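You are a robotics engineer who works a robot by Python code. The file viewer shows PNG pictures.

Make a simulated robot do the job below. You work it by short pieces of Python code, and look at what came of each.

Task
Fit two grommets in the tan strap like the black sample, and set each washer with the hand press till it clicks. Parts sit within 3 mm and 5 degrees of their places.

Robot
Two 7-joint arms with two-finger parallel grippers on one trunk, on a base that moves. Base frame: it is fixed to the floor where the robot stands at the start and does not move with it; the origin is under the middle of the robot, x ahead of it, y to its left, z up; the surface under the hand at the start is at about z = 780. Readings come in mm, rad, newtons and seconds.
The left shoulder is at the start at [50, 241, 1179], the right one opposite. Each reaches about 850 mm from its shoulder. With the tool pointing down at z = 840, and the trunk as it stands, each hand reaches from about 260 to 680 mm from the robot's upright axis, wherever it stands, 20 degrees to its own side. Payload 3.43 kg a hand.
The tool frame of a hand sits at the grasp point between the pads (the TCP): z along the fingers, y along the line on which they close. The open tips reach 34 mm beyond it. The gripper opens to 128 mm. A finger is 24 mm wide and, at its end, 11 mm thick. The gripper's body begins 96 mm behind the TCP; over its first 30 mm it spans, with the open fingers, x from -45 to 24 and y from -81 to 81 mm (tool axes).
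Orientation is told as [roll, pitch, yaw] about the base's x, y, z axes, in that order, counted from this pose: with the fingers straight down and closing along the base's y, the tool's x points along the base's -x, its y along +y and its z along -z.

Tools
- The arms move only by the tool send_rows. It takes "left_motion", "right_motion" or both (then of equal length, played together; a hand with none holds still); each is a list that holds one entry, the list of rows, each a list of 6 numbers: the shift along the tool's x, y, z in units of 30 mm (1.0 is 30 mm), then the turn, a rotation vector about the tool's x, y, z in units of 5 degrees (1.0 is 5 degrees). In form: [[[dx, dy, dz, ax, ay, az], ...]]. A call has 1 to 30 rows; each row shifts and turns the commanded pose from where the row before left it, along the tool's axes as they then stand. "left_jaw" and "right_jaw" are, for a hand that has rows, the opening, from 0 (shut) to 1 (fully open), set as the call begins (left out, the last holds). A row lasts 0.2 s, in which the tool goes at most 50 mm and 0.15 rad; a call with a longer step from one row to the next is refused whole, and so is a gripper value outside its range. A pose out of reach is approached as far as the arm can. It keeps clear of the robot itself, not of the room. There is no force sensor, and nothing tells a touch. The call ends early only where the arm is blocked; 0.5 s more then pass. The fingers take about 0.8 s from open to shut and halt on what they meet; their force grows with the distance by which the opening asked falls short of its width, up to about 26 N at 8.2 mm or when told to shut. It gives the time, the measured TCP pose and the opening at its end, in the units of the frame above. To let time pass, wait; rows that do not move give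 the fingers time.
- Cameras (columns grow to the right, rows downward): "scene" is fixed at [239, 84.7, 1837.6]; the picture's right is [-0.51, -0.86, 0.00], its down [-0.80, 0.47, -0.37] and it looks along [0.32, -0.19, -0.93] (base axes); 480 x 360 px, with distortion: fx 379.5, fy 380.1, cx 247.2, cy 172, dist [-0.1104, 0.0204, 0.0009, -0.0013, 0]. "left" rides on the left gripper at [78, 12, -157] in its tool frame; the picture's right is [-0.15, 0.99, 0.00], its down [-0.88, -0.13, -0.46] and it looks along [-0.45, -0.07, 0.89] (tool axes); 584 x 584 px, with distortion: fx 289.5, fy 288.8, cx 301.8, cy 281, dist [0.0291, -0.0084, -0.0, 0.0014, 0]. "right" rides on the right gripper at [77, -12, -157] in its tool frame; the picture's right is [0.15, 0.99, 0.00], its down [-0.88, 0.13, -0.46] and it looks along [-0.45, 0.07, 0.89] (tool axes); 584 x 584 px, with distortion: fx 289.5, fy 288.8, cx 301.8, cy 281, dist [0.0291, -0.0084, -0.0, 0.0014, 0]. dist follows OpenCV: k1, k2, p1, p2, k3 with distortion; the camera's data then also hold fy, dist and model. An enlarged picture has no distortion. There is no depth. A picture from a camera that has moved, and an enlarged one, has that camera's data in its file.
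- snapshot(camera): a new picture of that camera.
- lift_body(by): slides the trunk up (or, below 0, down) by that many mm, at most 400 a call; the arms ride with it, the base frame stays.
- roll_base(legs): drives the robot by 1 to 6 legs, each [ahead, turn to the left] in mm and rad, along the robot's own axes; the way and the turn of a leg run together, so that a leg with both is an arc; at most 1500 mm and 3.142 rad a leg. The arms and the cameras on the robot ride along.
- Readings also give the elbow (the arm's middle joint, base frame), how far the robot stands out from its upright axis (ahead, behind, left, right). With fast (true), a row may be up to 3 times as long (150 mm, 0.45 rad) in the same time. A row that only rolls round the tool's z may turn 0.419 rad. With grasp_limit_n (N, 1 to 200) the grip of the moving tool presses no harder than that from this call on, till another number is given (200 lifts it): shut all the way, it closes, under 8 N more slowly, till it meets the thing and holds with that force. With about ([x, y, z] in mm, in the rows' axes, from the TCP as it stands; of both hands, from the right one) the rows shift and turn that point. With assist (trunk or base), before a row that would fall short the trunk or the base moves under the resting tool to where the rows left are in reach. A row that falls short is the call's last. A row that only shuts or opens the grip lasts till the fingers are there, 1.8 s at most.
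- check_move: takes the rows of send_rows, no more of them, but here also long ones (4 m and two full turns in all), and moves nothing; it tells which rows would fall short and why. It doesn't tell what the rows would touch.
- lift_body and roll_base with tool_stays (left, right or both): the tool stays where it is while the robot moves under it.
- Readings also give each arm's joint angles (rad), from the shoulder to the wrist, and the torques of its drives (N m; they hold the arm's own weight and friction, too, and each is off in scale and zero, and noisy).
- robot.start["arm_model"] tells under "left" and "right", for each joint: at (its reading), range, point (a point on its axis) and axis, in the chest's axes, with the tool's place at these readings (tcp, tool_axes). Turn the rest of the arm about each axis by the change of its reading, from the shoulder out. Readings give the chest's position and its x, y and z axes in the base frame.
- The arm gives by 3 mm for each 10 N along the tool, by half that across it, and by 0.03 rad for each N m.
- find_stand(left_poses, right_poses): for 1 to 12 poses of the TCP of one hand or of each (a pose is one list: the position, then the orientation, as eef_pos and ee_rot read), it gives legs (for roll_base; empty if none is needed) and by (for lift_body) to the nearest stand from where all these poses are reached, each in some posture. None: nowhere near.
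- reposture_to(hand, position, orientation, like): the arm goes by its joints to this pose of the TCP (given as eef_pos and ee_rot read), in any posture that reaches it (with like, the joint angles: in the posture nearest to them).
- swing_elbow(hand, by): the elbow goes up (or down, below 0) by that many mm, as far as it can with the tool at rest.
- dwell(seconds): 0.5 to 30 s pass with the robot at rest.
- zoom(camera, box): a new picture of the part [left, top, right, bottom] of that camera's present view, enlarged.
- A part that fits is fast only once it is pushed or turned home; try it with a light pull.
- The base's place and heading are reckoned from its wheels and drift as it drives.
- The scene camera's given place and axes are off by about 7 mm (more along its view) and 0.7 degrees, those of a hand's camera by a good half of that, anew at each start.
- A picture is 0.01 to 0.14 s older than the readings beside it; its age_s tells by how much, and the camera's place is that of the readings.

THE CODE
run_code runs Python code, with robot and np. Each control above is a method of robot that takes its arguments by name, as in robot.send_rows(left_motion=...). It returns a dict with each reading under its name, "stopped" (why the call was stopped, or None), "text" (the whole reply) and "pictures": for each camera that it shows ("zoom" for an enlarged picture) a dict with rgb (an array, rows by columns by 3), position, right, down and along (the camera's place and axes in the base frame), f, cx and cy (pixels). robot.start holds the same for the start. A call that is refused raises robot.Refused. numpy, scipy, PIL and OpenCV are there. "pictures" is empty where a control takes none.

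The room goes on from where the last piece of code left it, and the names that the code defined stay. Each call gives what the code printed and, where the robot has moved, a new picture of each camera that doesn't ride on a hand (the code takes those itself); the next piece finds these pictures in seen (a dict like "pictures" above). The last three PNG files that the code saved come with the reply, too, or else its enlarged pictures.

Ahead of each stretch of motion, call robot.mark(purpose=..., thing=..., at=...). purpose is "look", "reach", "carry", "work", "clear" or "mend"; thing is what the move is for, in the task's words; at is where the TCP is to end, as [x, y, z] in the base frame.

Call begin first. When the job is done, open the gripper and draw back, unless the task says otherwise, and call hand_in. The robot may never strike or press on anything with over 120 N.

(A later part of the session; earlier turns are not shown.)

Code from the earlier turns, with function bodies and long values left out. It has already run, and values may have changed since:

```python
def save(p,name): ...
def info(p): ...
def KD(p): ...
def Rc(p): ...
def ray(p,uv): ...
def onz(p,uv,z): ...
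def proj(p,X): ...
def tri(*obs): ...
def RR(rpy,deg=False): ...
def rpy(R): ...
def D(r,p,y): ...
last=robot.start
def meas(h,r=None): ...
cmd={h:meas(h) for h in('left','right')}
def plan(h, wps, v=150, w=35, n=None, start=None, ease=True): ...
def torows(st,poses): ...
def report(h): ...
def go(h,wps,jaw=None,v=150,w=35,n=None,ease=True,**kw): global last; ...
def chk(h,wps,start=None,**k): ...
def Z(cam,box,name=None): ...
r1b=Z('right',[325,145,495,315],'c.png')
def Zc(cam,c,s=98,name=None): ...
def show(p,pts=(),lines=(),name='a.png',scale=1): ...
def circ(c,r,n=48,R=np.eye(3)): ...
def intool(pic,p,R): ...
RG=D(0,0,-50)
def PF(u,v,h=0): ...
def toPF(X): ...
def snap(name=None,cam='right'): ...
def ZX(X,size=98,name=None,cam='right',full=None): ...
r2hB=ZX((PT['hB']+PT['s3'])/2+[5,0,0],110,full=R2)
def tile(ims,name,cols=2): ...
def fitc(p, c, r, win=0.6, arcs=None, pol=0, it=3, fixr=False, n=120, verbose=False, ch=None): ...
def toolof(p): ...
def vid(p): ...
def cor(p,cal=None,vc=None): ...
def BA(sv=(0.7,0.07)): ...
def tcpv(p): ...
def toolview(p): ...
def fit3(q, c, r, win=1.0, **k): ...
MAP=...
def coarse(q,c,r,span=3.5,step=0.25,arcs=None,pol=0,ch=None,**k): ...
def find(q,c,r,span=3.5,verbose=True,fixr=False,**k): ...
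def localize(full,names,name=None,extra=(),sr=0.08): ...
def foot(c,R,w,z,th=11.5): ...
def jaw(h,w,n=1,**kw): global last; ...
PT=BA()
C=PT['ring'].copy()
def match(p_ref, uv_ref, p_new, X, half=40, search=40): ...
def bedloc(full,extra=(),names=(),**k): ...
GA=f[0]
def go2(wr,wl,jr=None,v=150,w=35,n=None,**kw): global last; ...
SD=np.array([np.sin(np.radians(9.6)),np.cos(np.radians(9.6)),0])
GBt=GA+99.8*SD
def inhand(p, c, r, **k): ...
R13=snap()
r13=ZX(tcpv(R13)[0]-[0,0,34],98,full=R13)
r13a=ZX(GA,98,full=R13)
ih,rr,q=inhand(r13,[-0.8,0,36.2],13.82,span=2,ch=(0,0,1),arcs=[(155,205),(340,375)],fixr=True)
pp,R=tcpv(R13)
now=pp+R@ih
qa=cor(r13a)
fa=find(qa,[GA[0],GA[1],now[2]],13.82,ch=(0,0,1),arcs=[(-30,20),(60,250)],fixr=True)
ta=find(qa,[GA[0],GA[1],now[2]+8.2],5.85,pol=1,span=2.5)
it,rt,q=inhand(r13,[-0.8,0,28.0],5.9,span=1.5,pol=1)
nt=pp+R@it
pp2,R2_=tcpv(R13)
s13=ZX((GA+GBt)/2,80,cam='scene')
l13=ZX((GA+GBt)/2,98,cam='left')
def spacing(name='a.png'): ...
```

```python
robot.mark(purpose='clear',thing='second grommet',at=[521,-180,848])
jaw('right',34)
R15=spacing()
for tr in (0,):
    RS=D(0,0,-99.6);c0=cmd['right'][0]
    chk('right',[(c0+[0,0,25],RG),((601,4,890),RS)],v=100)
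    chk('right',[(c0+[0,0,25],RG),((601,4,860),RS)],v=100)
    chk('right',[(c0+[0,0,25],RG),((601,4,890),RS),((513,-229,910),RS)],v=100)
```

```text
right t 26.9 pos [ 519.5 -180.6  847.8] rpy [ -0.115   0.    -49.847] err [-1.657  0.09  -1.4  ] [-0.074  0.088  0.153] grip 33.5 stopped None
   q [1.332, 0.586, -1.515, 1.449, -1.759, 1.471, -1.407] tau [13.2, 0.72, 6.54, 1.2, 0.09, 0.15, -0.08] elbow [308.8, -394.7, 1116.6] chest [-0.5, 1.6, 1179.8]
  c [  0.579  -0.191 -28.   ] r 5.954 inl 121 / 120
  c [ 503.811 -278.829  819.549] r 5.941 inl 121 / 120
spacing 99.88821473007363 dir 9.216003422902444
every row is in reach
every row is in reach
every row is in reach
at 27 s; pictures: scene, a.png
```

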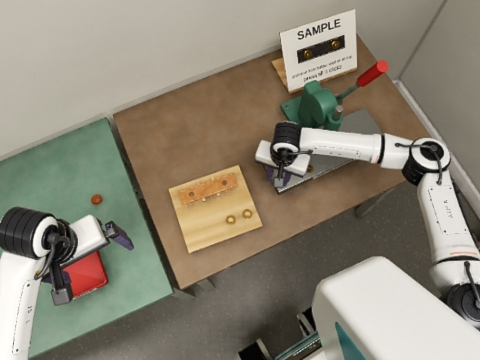

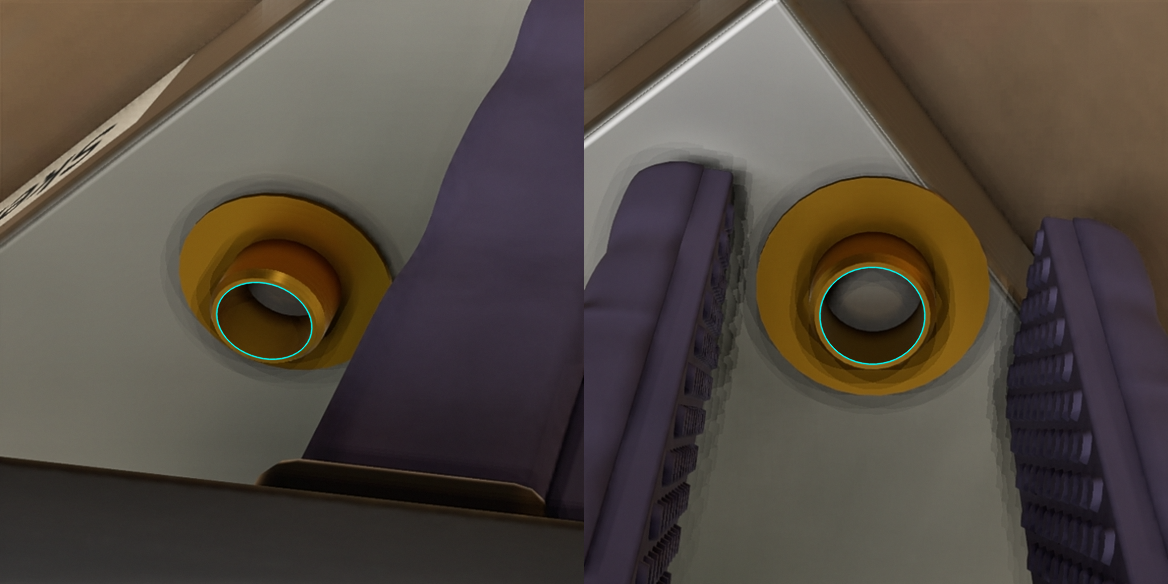

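```python
chk('right',[(c0+[0,0,25],RG),((601,4,870),RS),((601,4,831),RS)],v=100)
chk('right',[(c0+[0,0,25],RG),((601,4,870),RS),((601,4,831),RS),((601,4,870),RS),((513,-229,880),RS),((513,-229,845),RS)],v=150)
q=cor(r2hB);h=MAP['hB'][0]
show(q,lines=[circ(h-[0,0,t],7.73) for t in(0,3,4)],name='a.png',scale=2)
q=cor(r1b);show(q,lines=[np.array([PT['s1'],PT['s3']])-[0,0,t] for t in(0,3,4)]+[circ(MAP['w2'][0]-[0,0,t],13.9) for t in(1,3,4)],name='b.png',scale=2)
```

```text
right hand would fall short: row 14 (row 14: the arm would meet the robot's body; short by 15.0 mm and 0.0 rad; the last pose is in reach with the trunk moved by -50.0 mm; with assist the robot looks for a place from which the rows are in reach)
every row is in reach
at 27 s; pictures: scene, a.png, b.png
```

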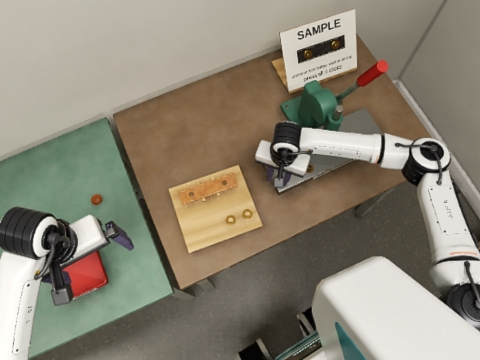

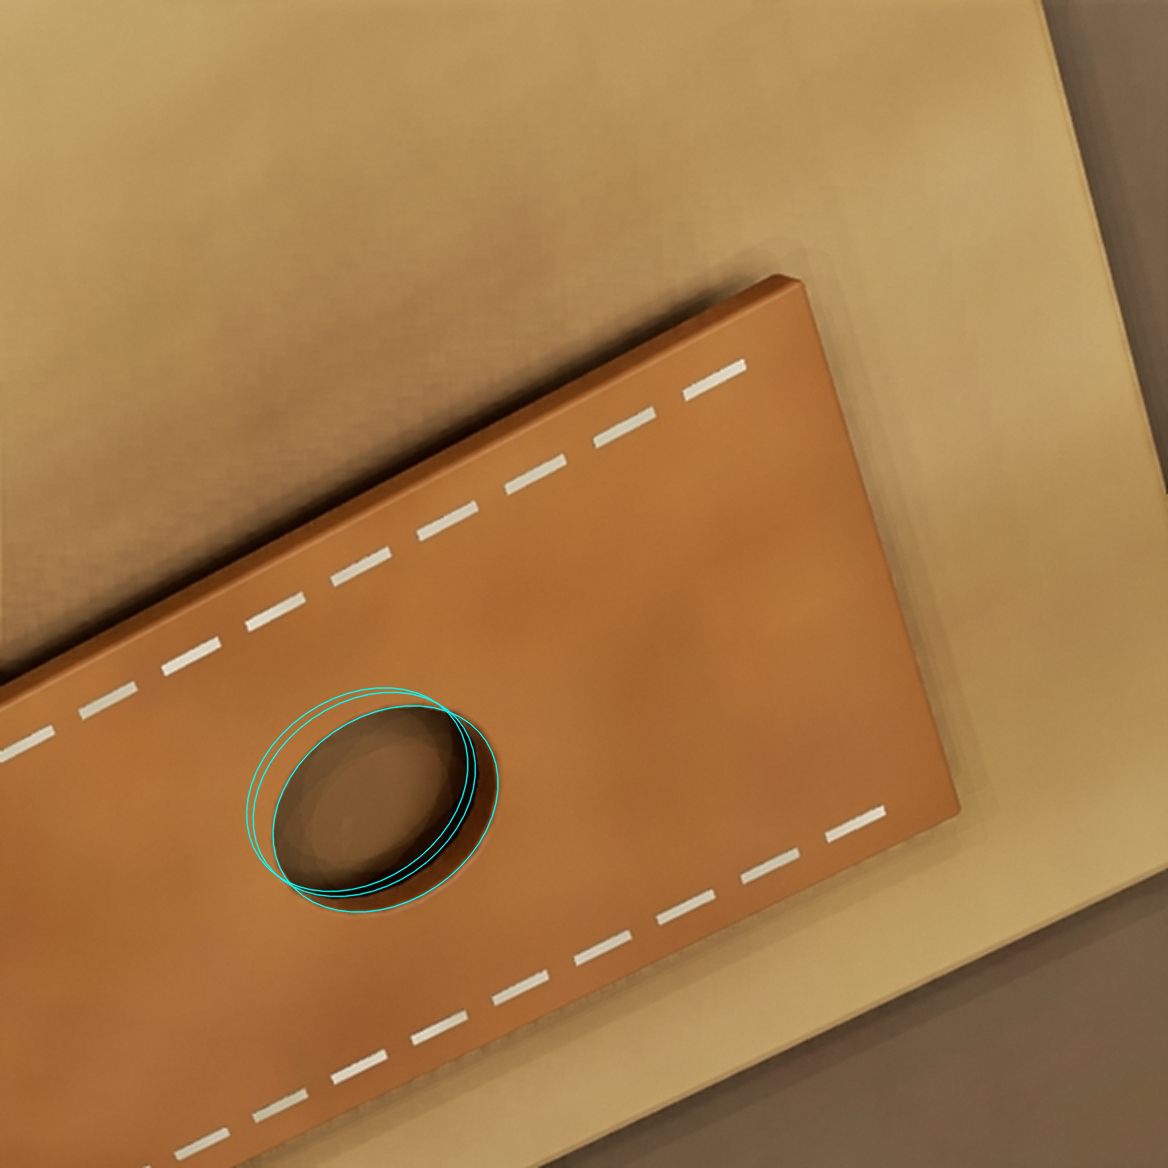

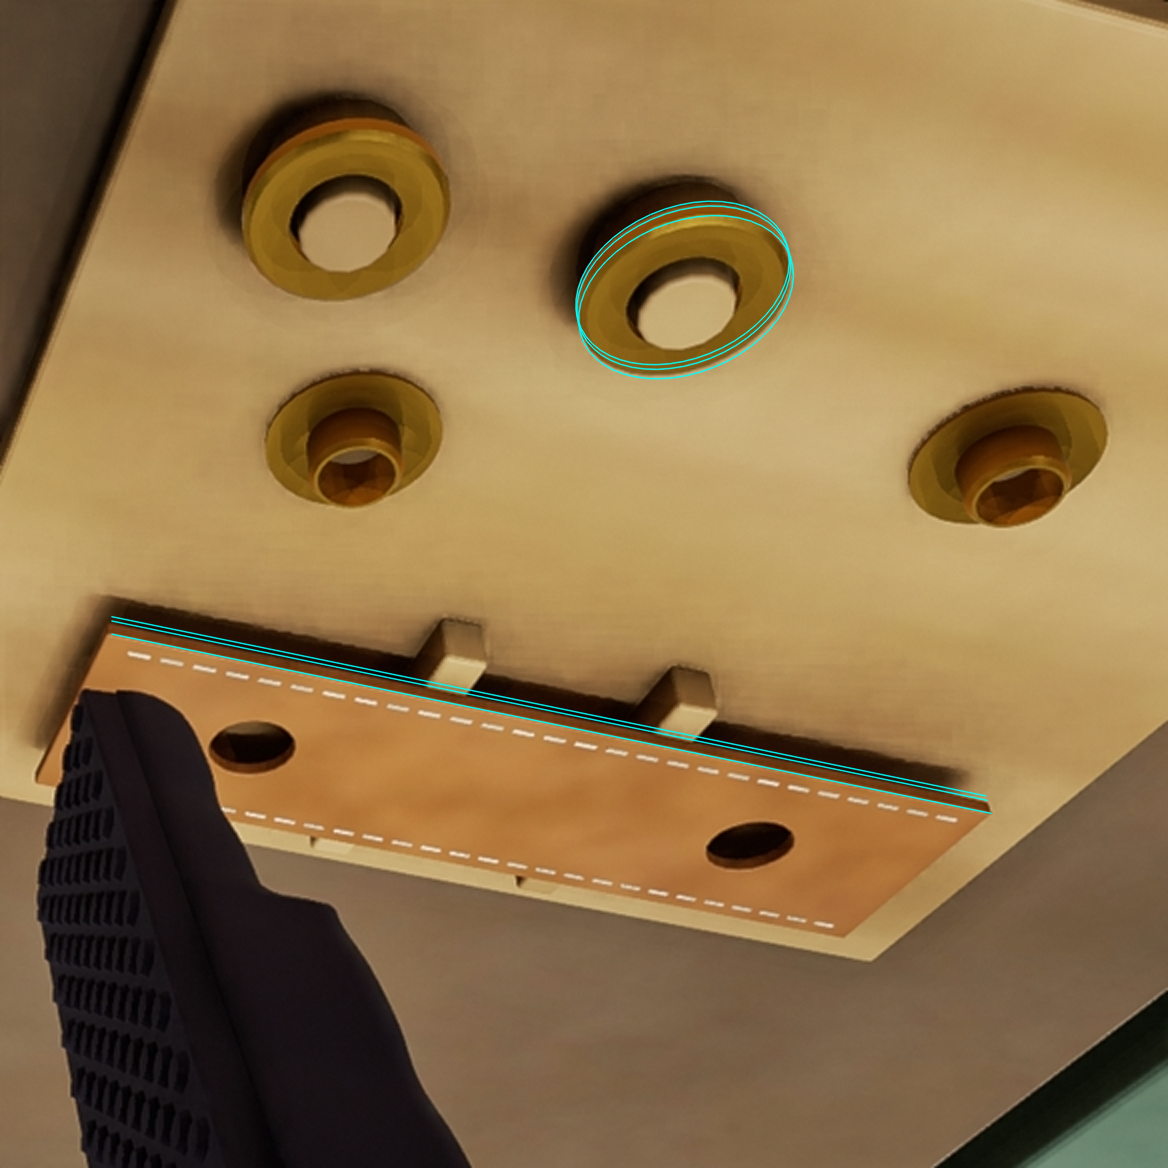

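```python
SM=(MAP['hA'][0]+MAP['hB'][0])/2;dS=MAP['hB'][0]-MAP['hA'][0];print(SM,np.degrees(np.arctan2(dS[0],dS[1])))
RS=D(0,0,-99.5)
robot.mark(purpose='reach',thing='tan strap',at=[SM[0],SM[1],831.6])
c0=cmd['right'][0]
go('right',[(c0+[0,0,28],RG),(np.array([SM[0]+0.5,SM[1],912]),RS)],jaw=62,v=115,w=35)
def body(by,**k):
    global last
    z0=last['chest position'][2];last=robot.lift_body(by=by,**k);dz=last['chest position'][2]-z0;print('chest dz',dz,last['stopped'])
    for h in cmd:
        if k.get('tool_stays') not in(h,'both'):cmd[h]=(cmd[h][0]+[0,0,by],cmd[h][1])
    report('right');report('left')
body(-60)
R16=snap('a.png')
s16=ZX((GA+GBt)/2,80,'b.png',cam='scene')
```

```text
[601.247   3.684 801.55 ] 9.4244474685351
right t 29.6 pos [602.1   5.1 910.2] rpy [ -0.344   0.172 -99.408] err [ 0.353  1.416 -1.8  ] [0.226 0.311 0.092] grip 61.9 stopped None
   q [1.485, -0.227, -1.452, 0.393, -1.726, 1.548, -0.789] tau [15.04, 0.09, 2.82, 1.15, 0.02, 0.04, -0.06] elbow [346.6, -153.2, 1156.0] chest [-0.6, 1.6, 1179.8]
chest dz -60.09999999999991 None
right t 30.9 pos [600.8   5.  850.9] rpy [ -0.057   0.229 -99.465] err [-0.947  1.316 -1.1  ] [0.235 0.019 0.035] grip 61.9 stopped None
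   q [1.482, -0.22, -1.426, 0.408, -1.754, 1.555, -0.784] tau [14.87, -0.42, 2.33, 0.96, 0.07, 0.02, -0.07] elbow [346.5, -155.8, 1098.3] chest [-1.5, -0.4, 1119.7]
left t 30.9 pos [ 479.3  289.6 1051.3] rpy [-0.057  0.     0.057] err [-0.7 -0.4  1.3] [0. 0. 0.] grip 128.1 stopped None
   q [1.909, 0.866, -1.522, 1.55, -1.349, 1.878, -2.417] tau [15.68, -2.15, 5.13, -1.03, 0.02, -0.08, -0.09] elbow [254.4, 461.5, 1190.3] chest [-1.5, -0.4, 1119.7]
at 31 s; pictures: scene, a.png, b.png
```

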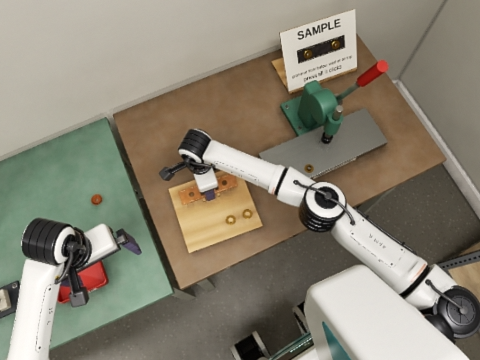

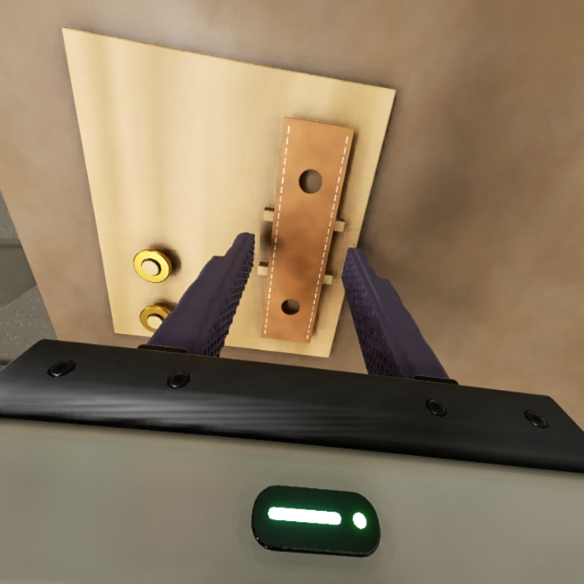

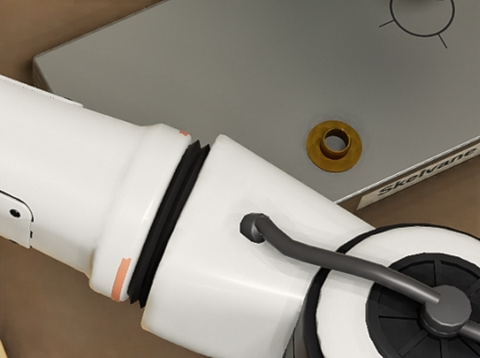

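```python
localize(R16,['hA','hB','w2'],'a.png')
pp,R=tcpv(R16);print(R.T@(MAP['hA'][0]-pp),R.T@(MAP['hB'][0]-pp))
chk('right',[(cmd['right'][0]+[0,0,-19],RS)],v=30)
f=find(cor(s16),GA+[0,0,8.2],5.95,pol=1,span=2);ring16=find(cor(s16),C,15.5,pol=-1,span=2,arcs=[(60,270)])
show(cor(s16),lines=[circ(*f),circ(*ring16)],name='b.png',scale=2)
```

```text
hA  c [593.422 -45.376 801.55 ] r 7.741 inl 109 / 120
hB  c [610.295  52.893 801.55 ] r 7.736 inl 103 / 120
w2  c [489.03   -7.076 802.33 ] r 7.504 inl 94 / 120
view corr [-0.766 -0.164 -0.021  0.012  0.041  0.155] res mm [ 0.242 -0.085 -0.069  0.034 -0.047  0.033]
tcp by picture [601.55    5.369 852.052] reading [600.8   5.  850.9] cmd [601.747   3.684 852.   ]
[-51.599  -0.018  50.368] [47.91   0.187 50.627]
every row is in reach
  c [ 505.68 -279.61  819.7 ] r 5.749 inl 47 / 120
  c [ 546.752 -360.068  810.163] r 15.163 inl 57 / 70
at 31 s; pictures: scene, a.png, b.png
```

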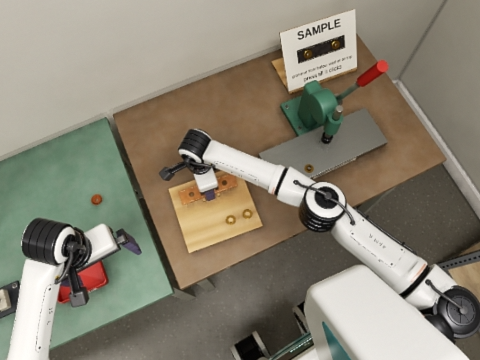

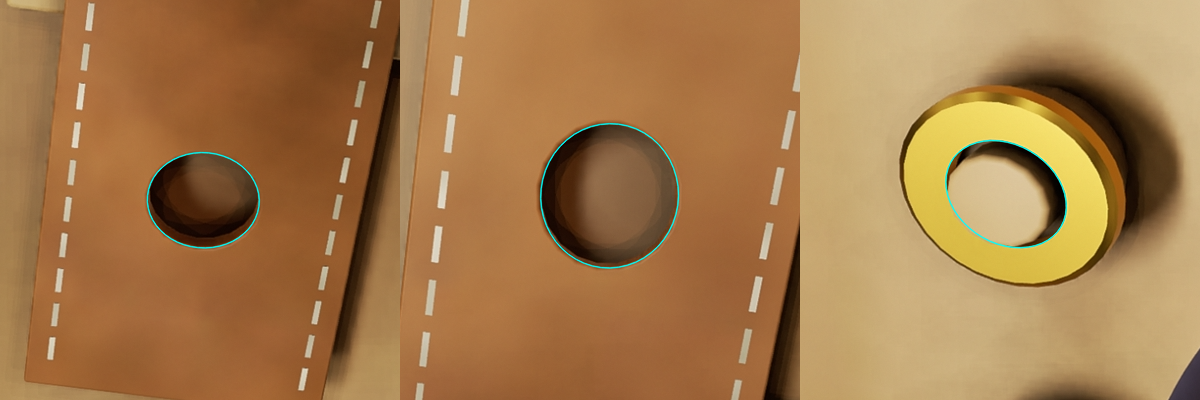

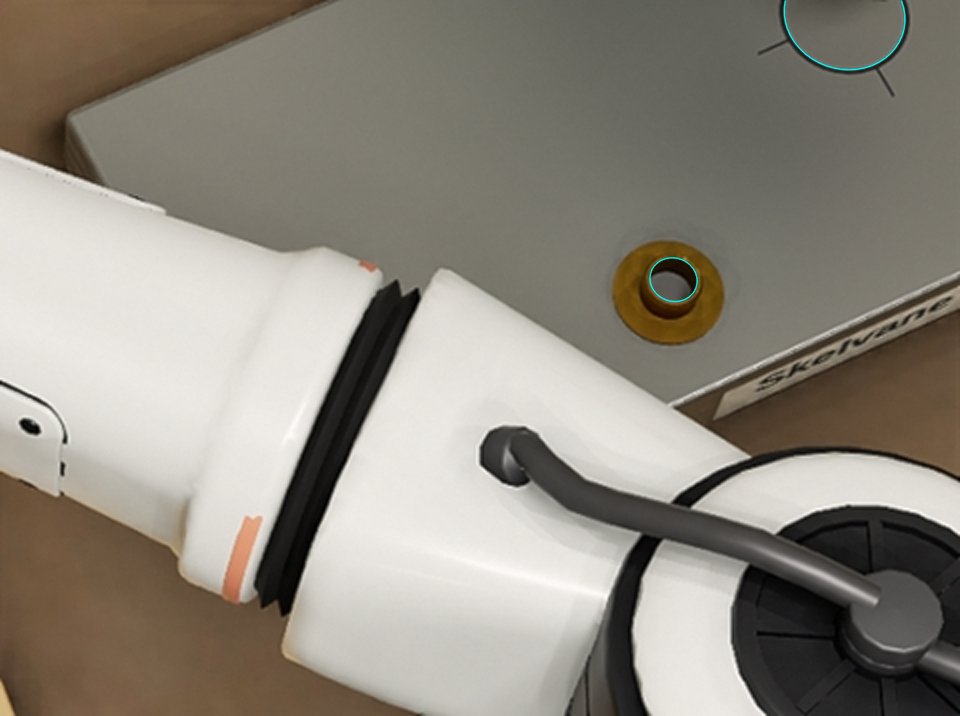

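```python
body(-20.3)
R17=snap();localize(R17,['hA','hB','w2'])
pp,R=tcpv(R17);print(R.T@(MAP['hA'][0]-pp),R.T@(MAP['hB'][0]-pp))
r17=ZX(pp-[0,0,34],170,'a.png',full=R17)
```

```text
chest dz -18.600000000000136 None
right t 31.9 pos [601.3   5.7 830.8] rpy [ -0.057   0.115 -99.465] err [-0.447  2.016 -0.9  ] [0.122 0.038 0.035] grip 61.9 stopped None
   q [1.478, -0.22, -1.429, 0.408, -1.752, 1.552, -0.784] tau [15.08, -0.55, 2.7, 0.89, 0.05, 0.02, -0.06] elbow [347.1, -152.5, 1078.3] chest [0.0, 0.0, 1101.1]
left t 31.9 pos [ 479.5  290.3 1031.2] rpy [-0.057  0.     0.057] err [-0.5  0.3  1.5] [0. 0. 0.] grip 128.1 stopped None
   q [1.904, 0.867, -1.52, 1.553, -1.353, 1.876, -2.416] tau [16.26, -2.9, 5.27, -1.69, 0.15, 0.07, -0.04] elbow [255.1, 465.8, 1172.9] chest [0.0, 0.0, 1101.1]
hA  c [594.141 -44.451 801.55 ] r 7.677 inl 108 / 120
hB  c [610.831  52.995 801.55 ] r 7.663 inl 107 / 120
w2  c [490.666  -6.523 802.33 ] r 7.448 inl 91 / 120
view corr [-1.3   -0.013  1.502  0.01   0.057  0.118] res mm [ 0.272 -0.08  -0.063  0.033 -0.056  0.034]
tcp by picture [601.378   5.274 830.449] reading [601.3   5.7 830.8] cmd [601.747   3.684 831.7  ]
[-51.389   0.088  28.822] [48.121  0.351 28.971]
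at 32 s; pictures: scene, a.png
```

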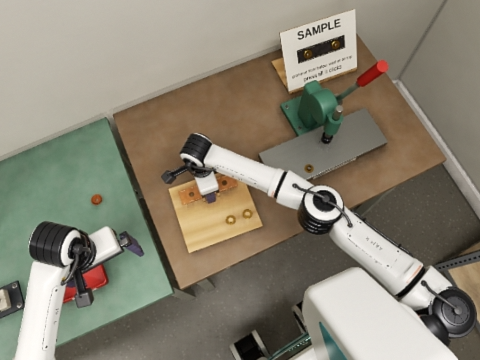

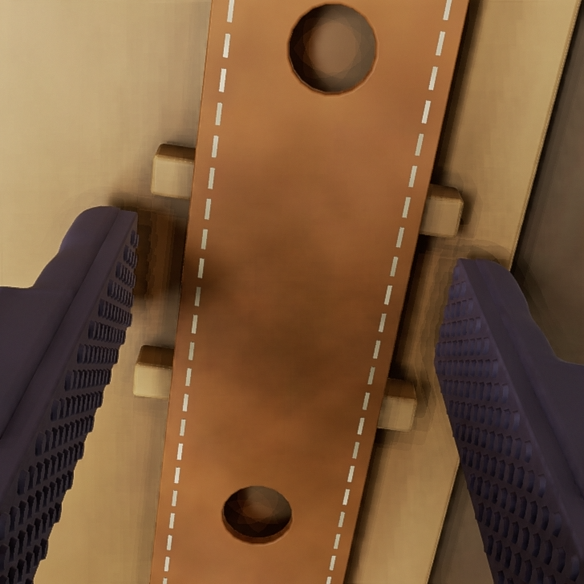

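```python
jaw('right',0,grasp_limit_n=16)
def holes(name='a.png',z=28.9,g=((-51.4,0),(48.1,0.3))):
    F=snap();pp,R=tcpv(F);o=[];ims=[]
    for x,y in g:
        p=ZX(pp+R@[x,y,z],98,full=F);c,r,q=inhand(p,[x,y,z],7.73,span=2,pol=1);o.append(c);ims.append(show(q,lines=[circ(c*[-1,1,-1],r)],name=None))
    if name:tile(ims,name)
    print('holes in tool',o,np.linalg.norm(o[0]-o[1]));return F,o
R18,HH=holes()
```

```text
right t 33.1 pos [601.3   5.7 830.8] rpy [ -0.057   0.115 -99.465] err [-0.447  2.016 -0.9  ] [0.122 0.038 0.035] grip 42.9 stopped None
   q [1.478, -0.22, -1.429, 0.408, -1.752, 1.552, -0.784] tau [15.67, -0.16, 3.12, 1.07, 0.09, 0.13, -0.11] elbow [347.1, -152.5, 1078.3] chest [0.0, 0.0, 1101.1]
  c [ 51.666  -0.339 -28.9  ] r 7.742 inl 106 / 120
  c [-48.102  -0.002 -28.9  ] r 7.713 inl 107 / 120
holes in tool [array([-51.666,  -0.339,  28.9  ]), array([48.102, -0.002, 28.9  ])] 99.76878330441387
at 33 s; pictures: scene, a.png
```

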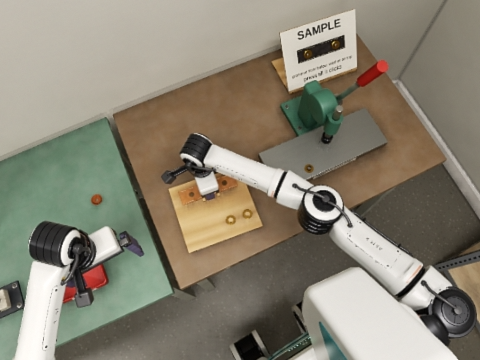

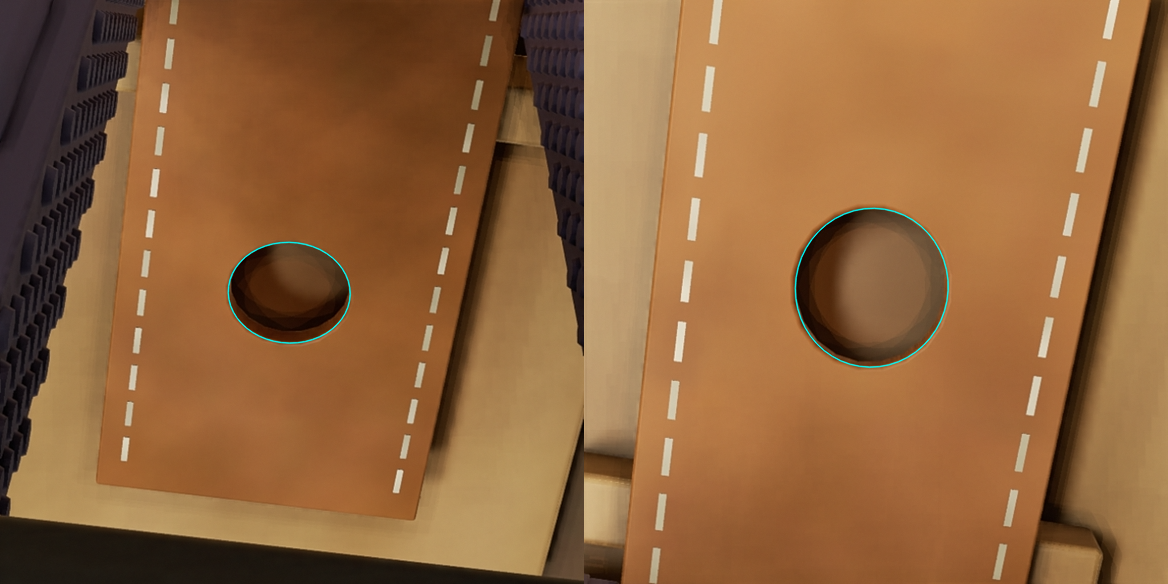

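```python
GB=GA+100.2*np.array([np.sin(np.radians(9.25)),np.cos(np.radians(9.25)),0])
RS2=D(0,0,-99.1);mid=(HH[0]+HH[1])/2
tt=(GA+GB)/2;tt[2]=819.7+3+3;tt=tt-RS2@mid;print(tt)
off=np.array([-0.5,1.0,-1.3]);c0=cmd['right'][0];tg=tt-off
robot.mark(purpose='carry',thing='tan strap',at=[tt[0],tt[1],845])
go('right',[(c0+[-2,-3,36],RS),(np.array([565,-100,884]),RS2),(tg+[2,5,20],RS2),(tg,RS2)],v=100)
R19,HH2=holes()
save(R19,'b.png')
```

```text
[ 513.568 -227.523  854.6  ]
right t 36.5 pos [ 512.8 -228.1  855.5] rpy [ -0.057   0.115 -99.465] err [-1.268  0.423 -0.4  ] [ 0.122  0.038 -0.365] grip 42.9 stopped None
   q [1.414, 0.723, -1.374, 1.55, -1.688, 1.66, -0.597] tau [12.59, 1.3, 7.0, 0.92, 0.1, 0.12, -0.06] elbow [293.4, -428.0, 1067.8] chest [0.0, 0.0, 1101.1]
  c [ 51.638  -0.335 -28.9  ] r 7.746 inl 114 / 120
  c [-48.147  -0.243 -28.9  ] r 7.735 inl 103 / 120
holes in tool [array([-51.638,  -0.335,  28.9  ]), array([48.147, -0.243, 28.9  ])] 99.78469133149189
at 37 s; pictures: scene, a.png, b.png
```

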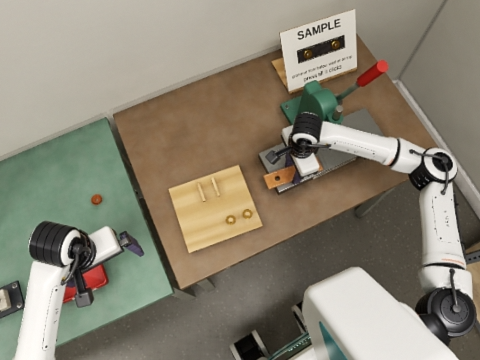

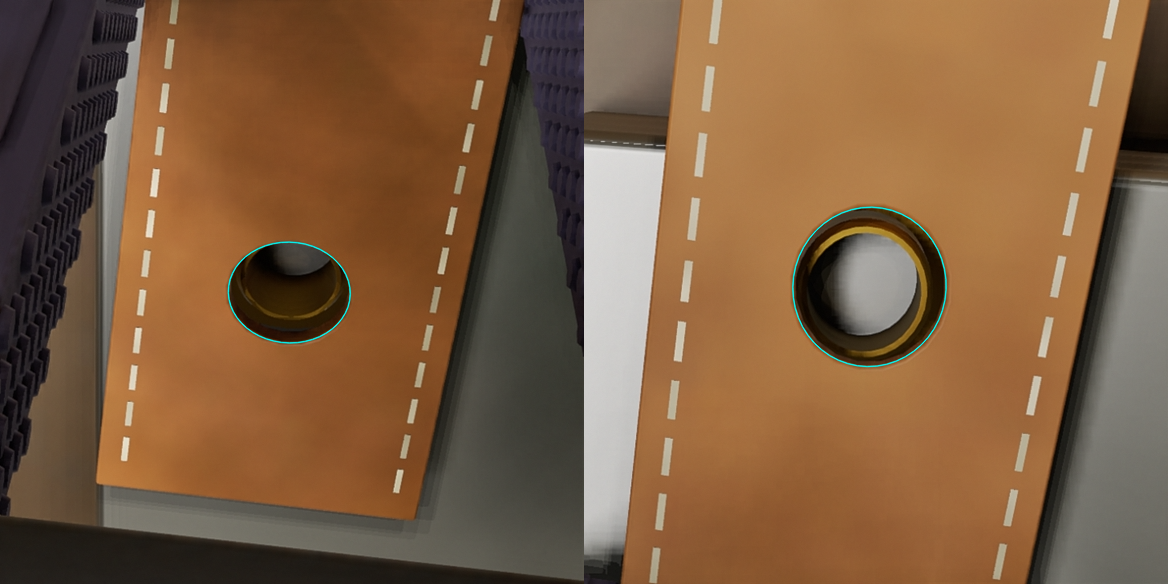

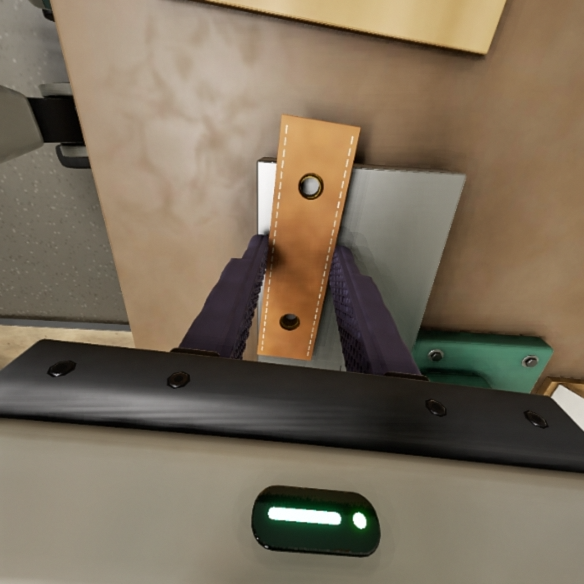

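```python
def barrels(F,zt,name='a.png'):
    pp,R=tcpv(F);o=[];ims=[]
    for (x,y,z),arcs in zip(HH2,([(-75,75)],None)):
        p=ZX(pp+R@[x,y,z],98,full=F);c,r,q=inhand(p,[x,y,zt],5.95,span=1.5,pol=1,arcs=arcs,fixr=True,ch=(1,0.3,-1.3));o.append(c)
        im=show(q,lines=[circ(c*[-1,1,-1],r)],name=None,scale=2)[284:884,284:884];ims.append(np.clip(255*(im/255.)**0.6,0,255))
    tile(ims,name);print('barrels',o,'spacing',np.linalg.norm(o[0]-o[1]),'offsets',o[0]-HH2[0],o[1]-HH2[1]);return o
bedloc(R19);pp,R=tcpv(R19);zt=pp[2]-819.7;print(zt)
o=barrels(R19,zt)
```

```text
match 0.88618255 [12.627 13.369]
match 0.89399767 [ 6.441 12.159]
view corr [-1.142  1.302  0.335  0.01   0.008  0.   ] res mm [-0.008 -0.003  0.002 -0.001]
tcp by picture [ 513.061 -226.925  854.788] reading [ 512.8 -228.1  855.5] cmd [ 514.068 -228.523  855.9  ]
35.088227973119615
  c [ 53.63   -0.07  -35.088] r 5.950 inl 51 / 50
  c [-46.688  -0.368 -35.088] r 5.950 inl 91 / 120
barrels [array([-53.63 ,  -0.07 ,  35.088]), array([46.688, -0.368, 35.088])] spacing 100.31889509969567 offsets [-1.992  0.265  6.188] [-1.458 -0.125  6.188]
at 37 s; pictures: a.png
```

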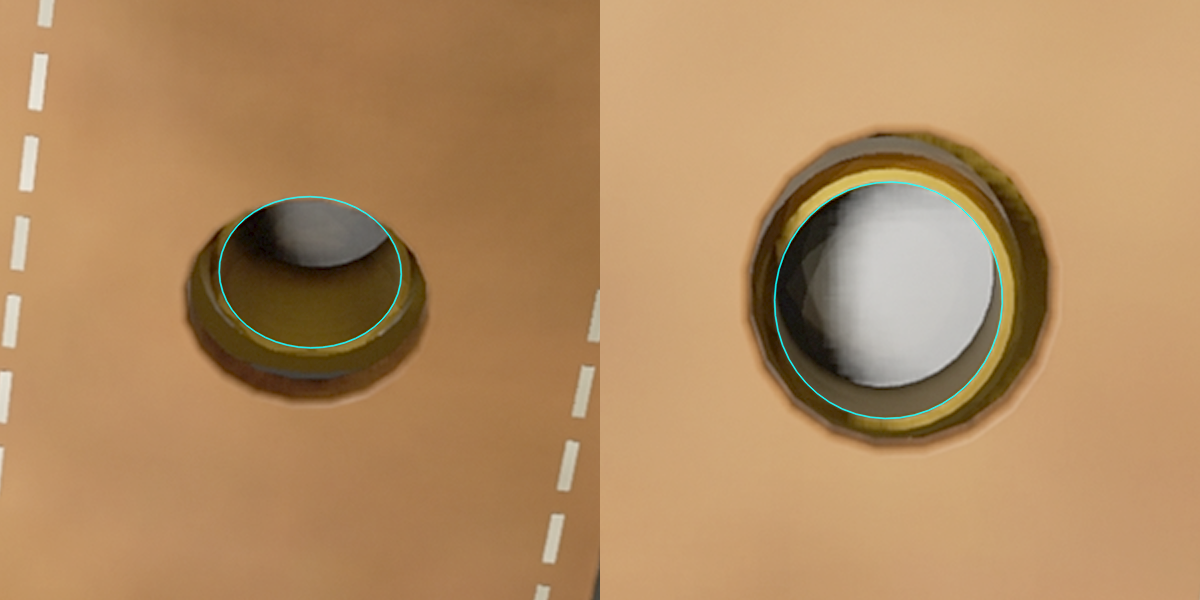

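```python
RS3=D(0,0,-98.9)
go('right',[(cmd['right'][0]+R@[-1.7,0.05,2.0],RS3)],n=3)
R20=snap();bedloc(R20);pp,R=tcpv(R20);zt=pp[2]-819.7;print(zt)
o=barrels(R20,zt)
```

```text
right t 37.2 pos [ 513.4 -227.9  853.4] rpy [ -0.115   0.057 -98.95 ] err [-0.436  2.305 -0.497] [ 0.074  0.104 -0.05 ] grip 42.9 stopped None
   q [1.412, 0.721, -1.375, 1.545, -1.689, 1.656, -0.609] tau [12.34, 0.53, 6.74, 1.15, 0.02, 0.03, -0.03] elbow [293.4, -428.0, 1067.8] chest [0.0, 0.0, 1101.1]
match 0.8884748 [11.731 16.554]
match 0.8964469 [ 6.178 15.012]
view corr [-1.059  1.554  0.099  0.011  0.008 -0.006] res mm [-0.005 -0.009  0.     0.003]
tcp by picture [ 514.126 -227.594  853.314] reading [ 513.4 -227.9  853.4] cmd [ 513.836 -230.205  853.897]
33.613725446293074
  c [ 53.206  -1.533 -33.614] r 5.950 inl 31 / 50
  c [-47.128  -1.013 -33.614] r 5.950 inl 90 / 120
barrels [array([-53.206,  -1.533,  33.614]), array([47.128, -1.013, 33.614])] spacing 100.33489977346785 offsets [-1.568 -1.198  4.714] [-1.019 -0.771  4.714]
at 37 s; pictures: scene, a.png
```

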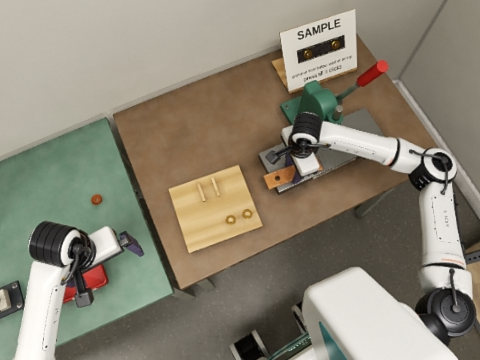

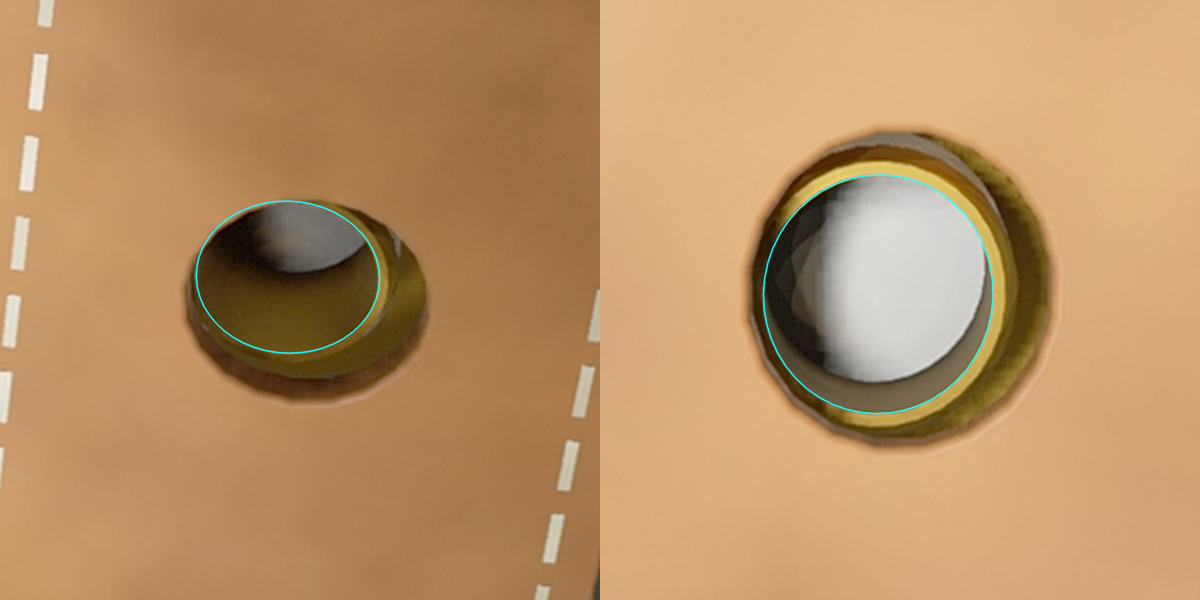

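```python
def nudge(d,Rn=None,n=3,hold=1,**kw):
    global last
    rows,poses=plan('right',[(cmd['right'][0]+d,cmd['right'][1] if Rn is None else Rn)],n=n)
    last=robot.send_rows(right_motion=[rows+[[0]*6]*hold],**kw);cmd['right']=poses[-1];report('right')
nudge(R@[-1.2,-0.9,0.7])
R21=snap();bedloc(R21);pp,R=tcpv(R21);zt=pp[2]-819.7;print(zt)
o=barrels(R21,zt)
```

```text
right t 38.1 pos [ 513.8 -228.9  851.2] rpy [ -0.115   0.057 -98.95 ] err [ 1.042  2.348 -1.998] [ 0.074  0.104 -0.05 ] grip 42.9 stopped None
   q [1.41, 0.724, -1.375, 1.546, -1.691, 1.655, -0.611] tau [12.71, 1.01, 6.73, 0.96, 0.07, 0.11, -0.05] elbow [295.6, -431.4, 1065.8] chest [0.0, 0.0, 1101.1]
match 0.88650566 [27.584 -3.102]
match 0.898876 [21.18  -3.634]
view corr [-2.678 -0.188  1.04  -0.003  0.012  0.011] res mm [-0.014  0.012  0.006 -0.008]
tcp by picture [ 513.575 -228.441  851.904] reading [ 513.8 -228.9  851.2] cmd [ 512.758 -231.248  853.198]
32.2036783975625
  c [ 52.185  -1.185 -32.204] r 5.950 inl 36 / 50
  c [-48.128  -0.634 -32.204] r 5.950 inl 121 / 120
barrels [array([-52.185,  -1.185,  32.204]), array([48.128, -0.634, 32.204])] spacing 100.31460041328002 offsets [-0.547 -0.85   3.304] [-0.019 -0.391  3.304]
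at 38 s; pictures: scene, a.png
```

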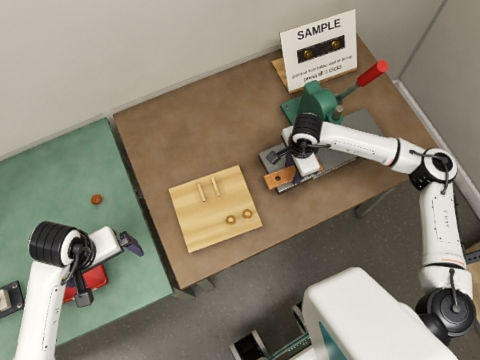

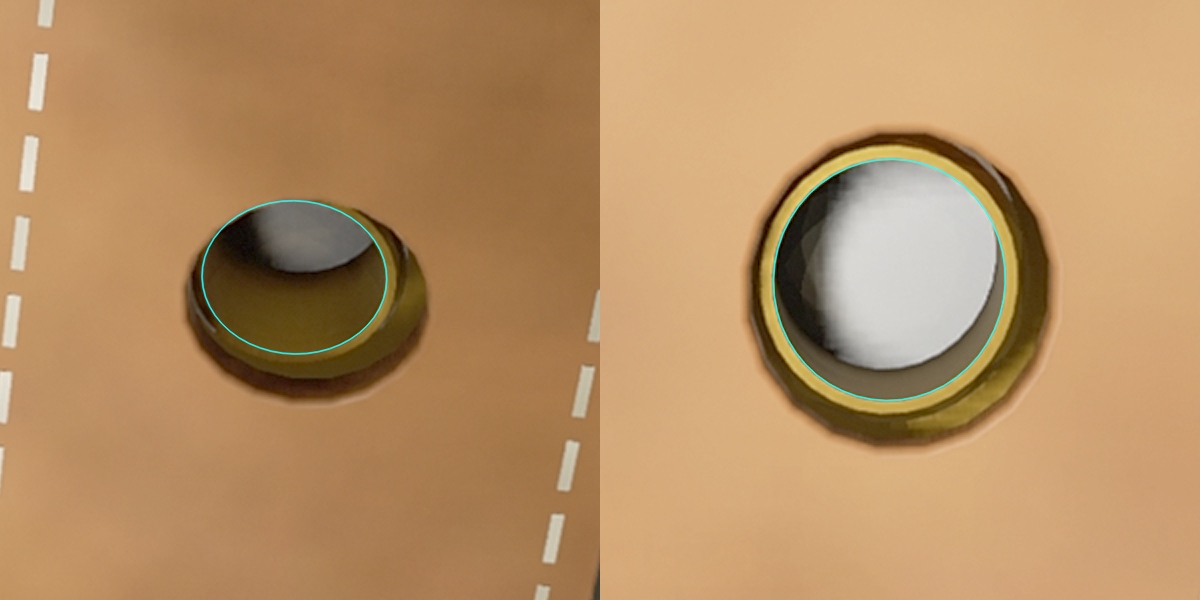

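```python
nudge(R@[-0.15,-0.6,2.0])
R22=snap();bedloc(R22);pp,R=tcpv(R22);zt=pp[2]-819.7;print(zt)
o=barrels(R22,zt)
```

```text
right t 39.1 pos [ 512.4 -229.   849.2] rpy [ -0.115   0.057 -98.95 ] err [ 0.264  2.3   -1.999] [ 0.074  0.104 -0.05 ] grip 42.9 stopped None
   q [1.405, 0.728, -1.377, 1.552, -1.693, 1.649, -0.609] tau [13.02, 0.76, 7.08, 0.51, 0.1, 0.2, -0.08] elbow [293.4, -430.6, 1061.8] chest [0.0, 0.0, 1101.1]
match 0.8890812 [18.546  6.65 ]
match 0.9023514 [18.314  5.814]
view corr [-1.851  0.584 -0.31   0.006  0.013 -0.004] res mm [-0.003 -0.004 -0.003  0.001]
tcp by picture [ 512.375 -228.652  849.495] reading [ 512.4 -229.   849.2] cmd [ 512.136 -231.3    851.199]
29.79510650811835
  c [ 51.855  -0.154 -29.795] r 5.950 inl 51 / 50
  c [-48.521   0.294 -29.795] r 5.950 inl 121 / 120
barrels [array([-51.855,  -0.154,  29.795]), array([48.521,  0.294, 29.795])] spacing 100.37786711454966 offsets [-0.217  0.181  0.895] [0.375 0.537 0.895]
at 39 s; pictures: scene, a.png
```

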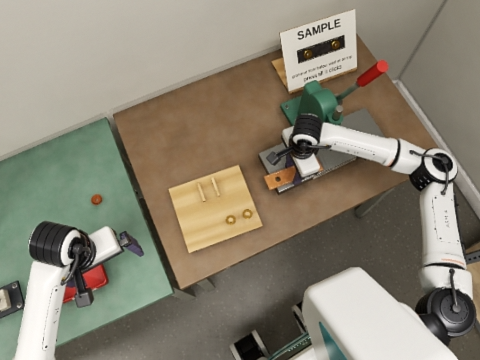

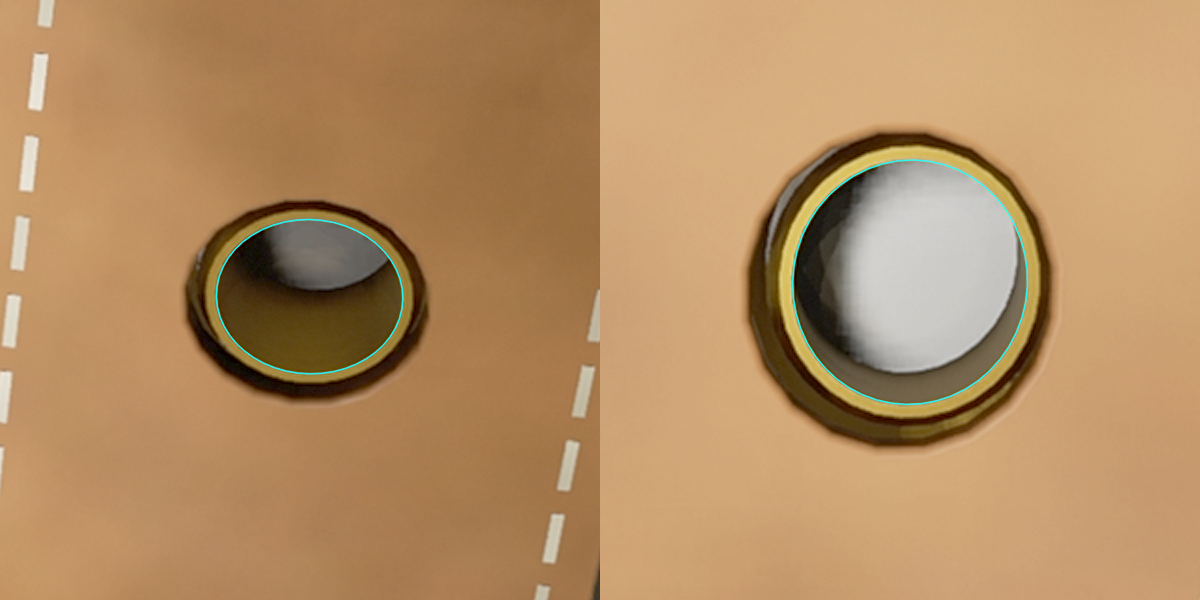

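```python
nudge(R@[0.1,0.35,0]+[0,0,-4.4],hold=0)
R23=snap();bedloc(R23);pp,R=tcpv(R23);zt=pp[2]-819.7;print(zt)
o=barrels(R23,zt)
assert 24<zt<27
robot.mark(purpose='clear',thing='tan strap',at=list(pp))
jaw('right',56)
R24=snap('b.png');bedloc(R24);pp,R=tcpv(R24)
ims=[];BT=[]
for b in o:
    X=pp+R@b;X[2]=819.7;p=ZX(X,98,full=R24);f=find(cor(p),X,5.95,span=1.5,ch=(1,0.3,-1.3));BT.append(f[0]);ims.append(show(cor(p),lines=[circ(*f)],name=None))
tile(ims,'c.png')
```

```text
right t 40.0 pos [ 513.1 -230.1  845.1] rpy [ -0.115   0.057 -98.95 ] err [ 0.603  1.155 -1.699] [ 0.074  0.104 -0.05 ] grip 42.9 stopped None
   q [1.398, 0.726, -1.381, 1.55, -1.698, 1.642, -0.609] tau [12.51, 1.07, 6.86, 0.79, 0.05, 0.07, -0.07] elbow [291.7, -432.8, 1060.7] chest [0.0, 0.0, 1101.1]
match 0.88780236 [  8.313 -10.995]
match 0.90746695 [  4.204 -12.057]
view corr [-0.746 -0.928  1.078 -0.009  0.003 -0.01 ] res mm [-0.009 -0.004  0.005  0.01 ]
tcp by picture [ 512.659 -228.654  845.679] reading [ 513.1 -230.1  845.1] cmd [ 512.497 -231.255  846.799]
25.978870055148604
  c [ 51.923  -0.405 -25.979] r 5.950 inl 51 / 50
  c [-48.45    0.042 -25.979] r 5.950 inl 121 / 120
barrels [array([-51.923,  -0.405,  25.979]), array([48.45 ,  0.042, 25.979])] spacing 100.3735085338537 offsets [-0.285 -0.07  -2.921] [ 0.303  0.284 -2.921]
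right t 40.8 pos [ 513.3 -227.4  844.9] rpy [ -0.115   0.057 -98.95 ] err [ 0.803  3.855 -1.899] [ 0.074  0.104 -0.05 ] grip 56.5 stopped None
   q [1.398, 0.724, -1.381, 1.548, -1.698, 1.642, -0.609] tau [12.57, 1.33, 6.85, 0.9, 0.09, 0.12, -0.06] elbow [291.7, -432.8, 1060.7] chest [0.0, 0.0, 1101.1]
match 0.8889064 [  7.966 -10.77 ]
match 0.90658426 [  3.886 -11.966]
view corr [-0.712 -0.912  1.07  -0.009  0.002 -0.014] res mm [-0.009 -0.007  0.005  0.012]
tcp by picture [ 512.923 -228.12   845.562] reading [ 513.3 -227.4  844.9] cmd [ 512.497 -231.255  846.799]
  c [ 504.193 -279.725  819.7  ] r 5.957 inl 121 / 120
  c [ 520.148 -180.756  819.7  ] r 5.962 inl 121 / 120
at 41 s; pictures: scene, a.png, b.png, c.png
```

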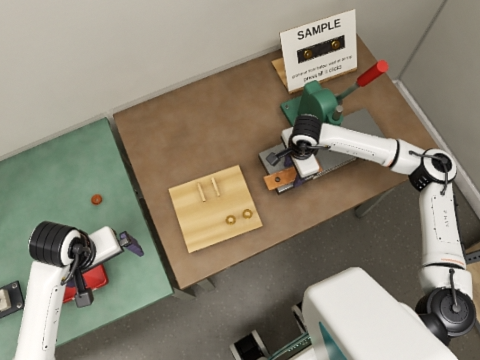

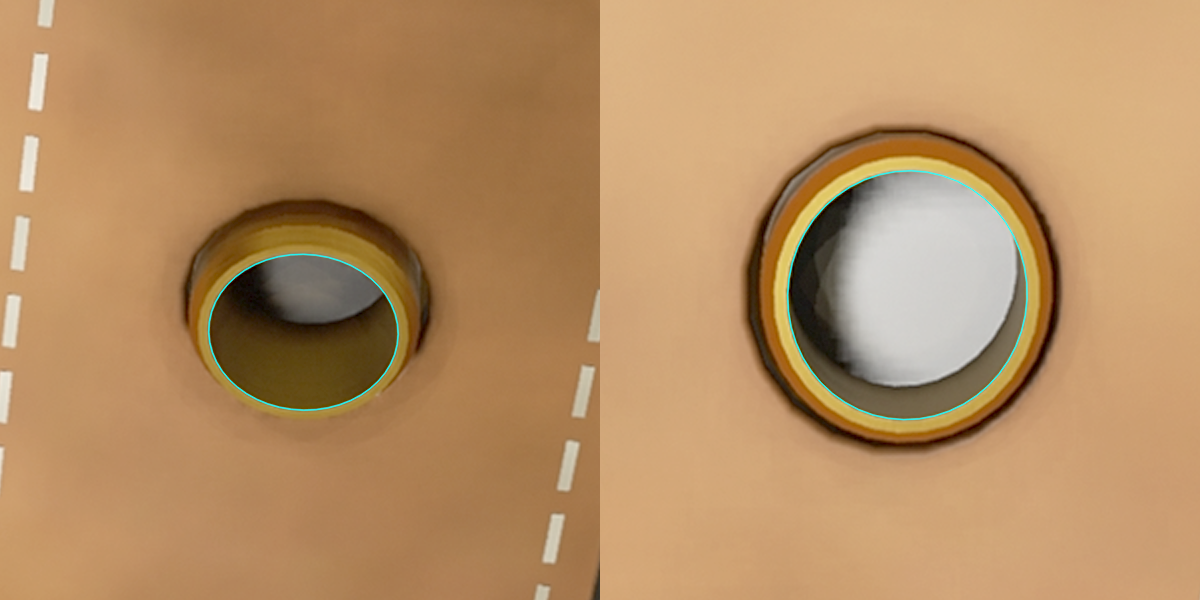

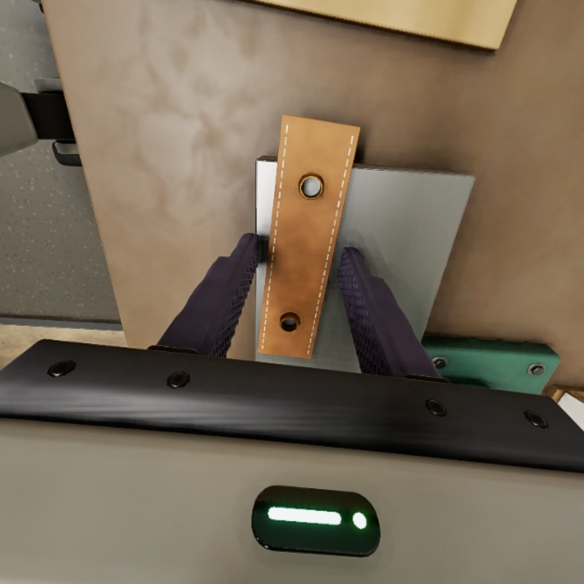

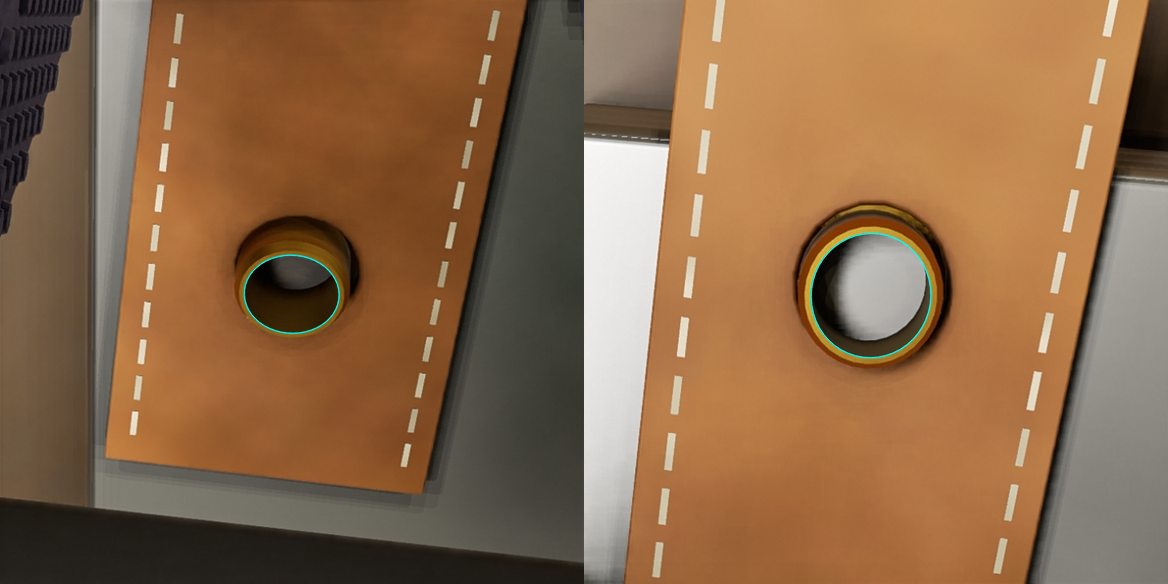

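```python
W1=MAP['w1'][0];W2=MAP['w2'][0]
off=np.array([-0.8,0.3,-1.2]);c0=cmd['right'][0];tg=W1+[0,0,28.7]-off
robot.mark(purpose='reach',thing='first washer',at=list(W1+[0,0,28.7]))
go('right',[(c0+[0,2,24],RS3),(np.array([495,-130,885]),D(0,0,-70)),(tg+[1,-5,30],RG),(tg+[0,0,14],RG)],jaw=46,v=100,w=40)
R25=snap('a.png');localize(R25,['w1','w2'],'b.png')
s25=ZX((GA+GB)/2,80,'c.png',cam='scene')
```

```text
Traceback (most recent call last):
  File "code49", line 5, in <module>
    go('right',[(c0+[0,2,24],RS3),(np.array([495,-130,885]),D(0,0,-70)),(tg+[1,-5,30],RG),(tg+[0,0,14],RG)],jaw=46,v=100,w=40)
    ~~^^^^^^^^^^^^^^^^^^^^^^^^^^^^^^^^^^^^^^^^^^^^^^^^^^^^^^^^^^^^^^^^^^^^^^^^^^^^^^^^^^^^^^^^^^^^^^^^^^^^^^^^^^^^^^^^^^^^^^^^
  File "code6", line 40, in go
    last=robot.send_rows(**a,**kw);cmd[h]=poses[-1];report(h)
Refused: row 5 steps farther than a row can; nothing moved
at 41 s; pictures: scene
```

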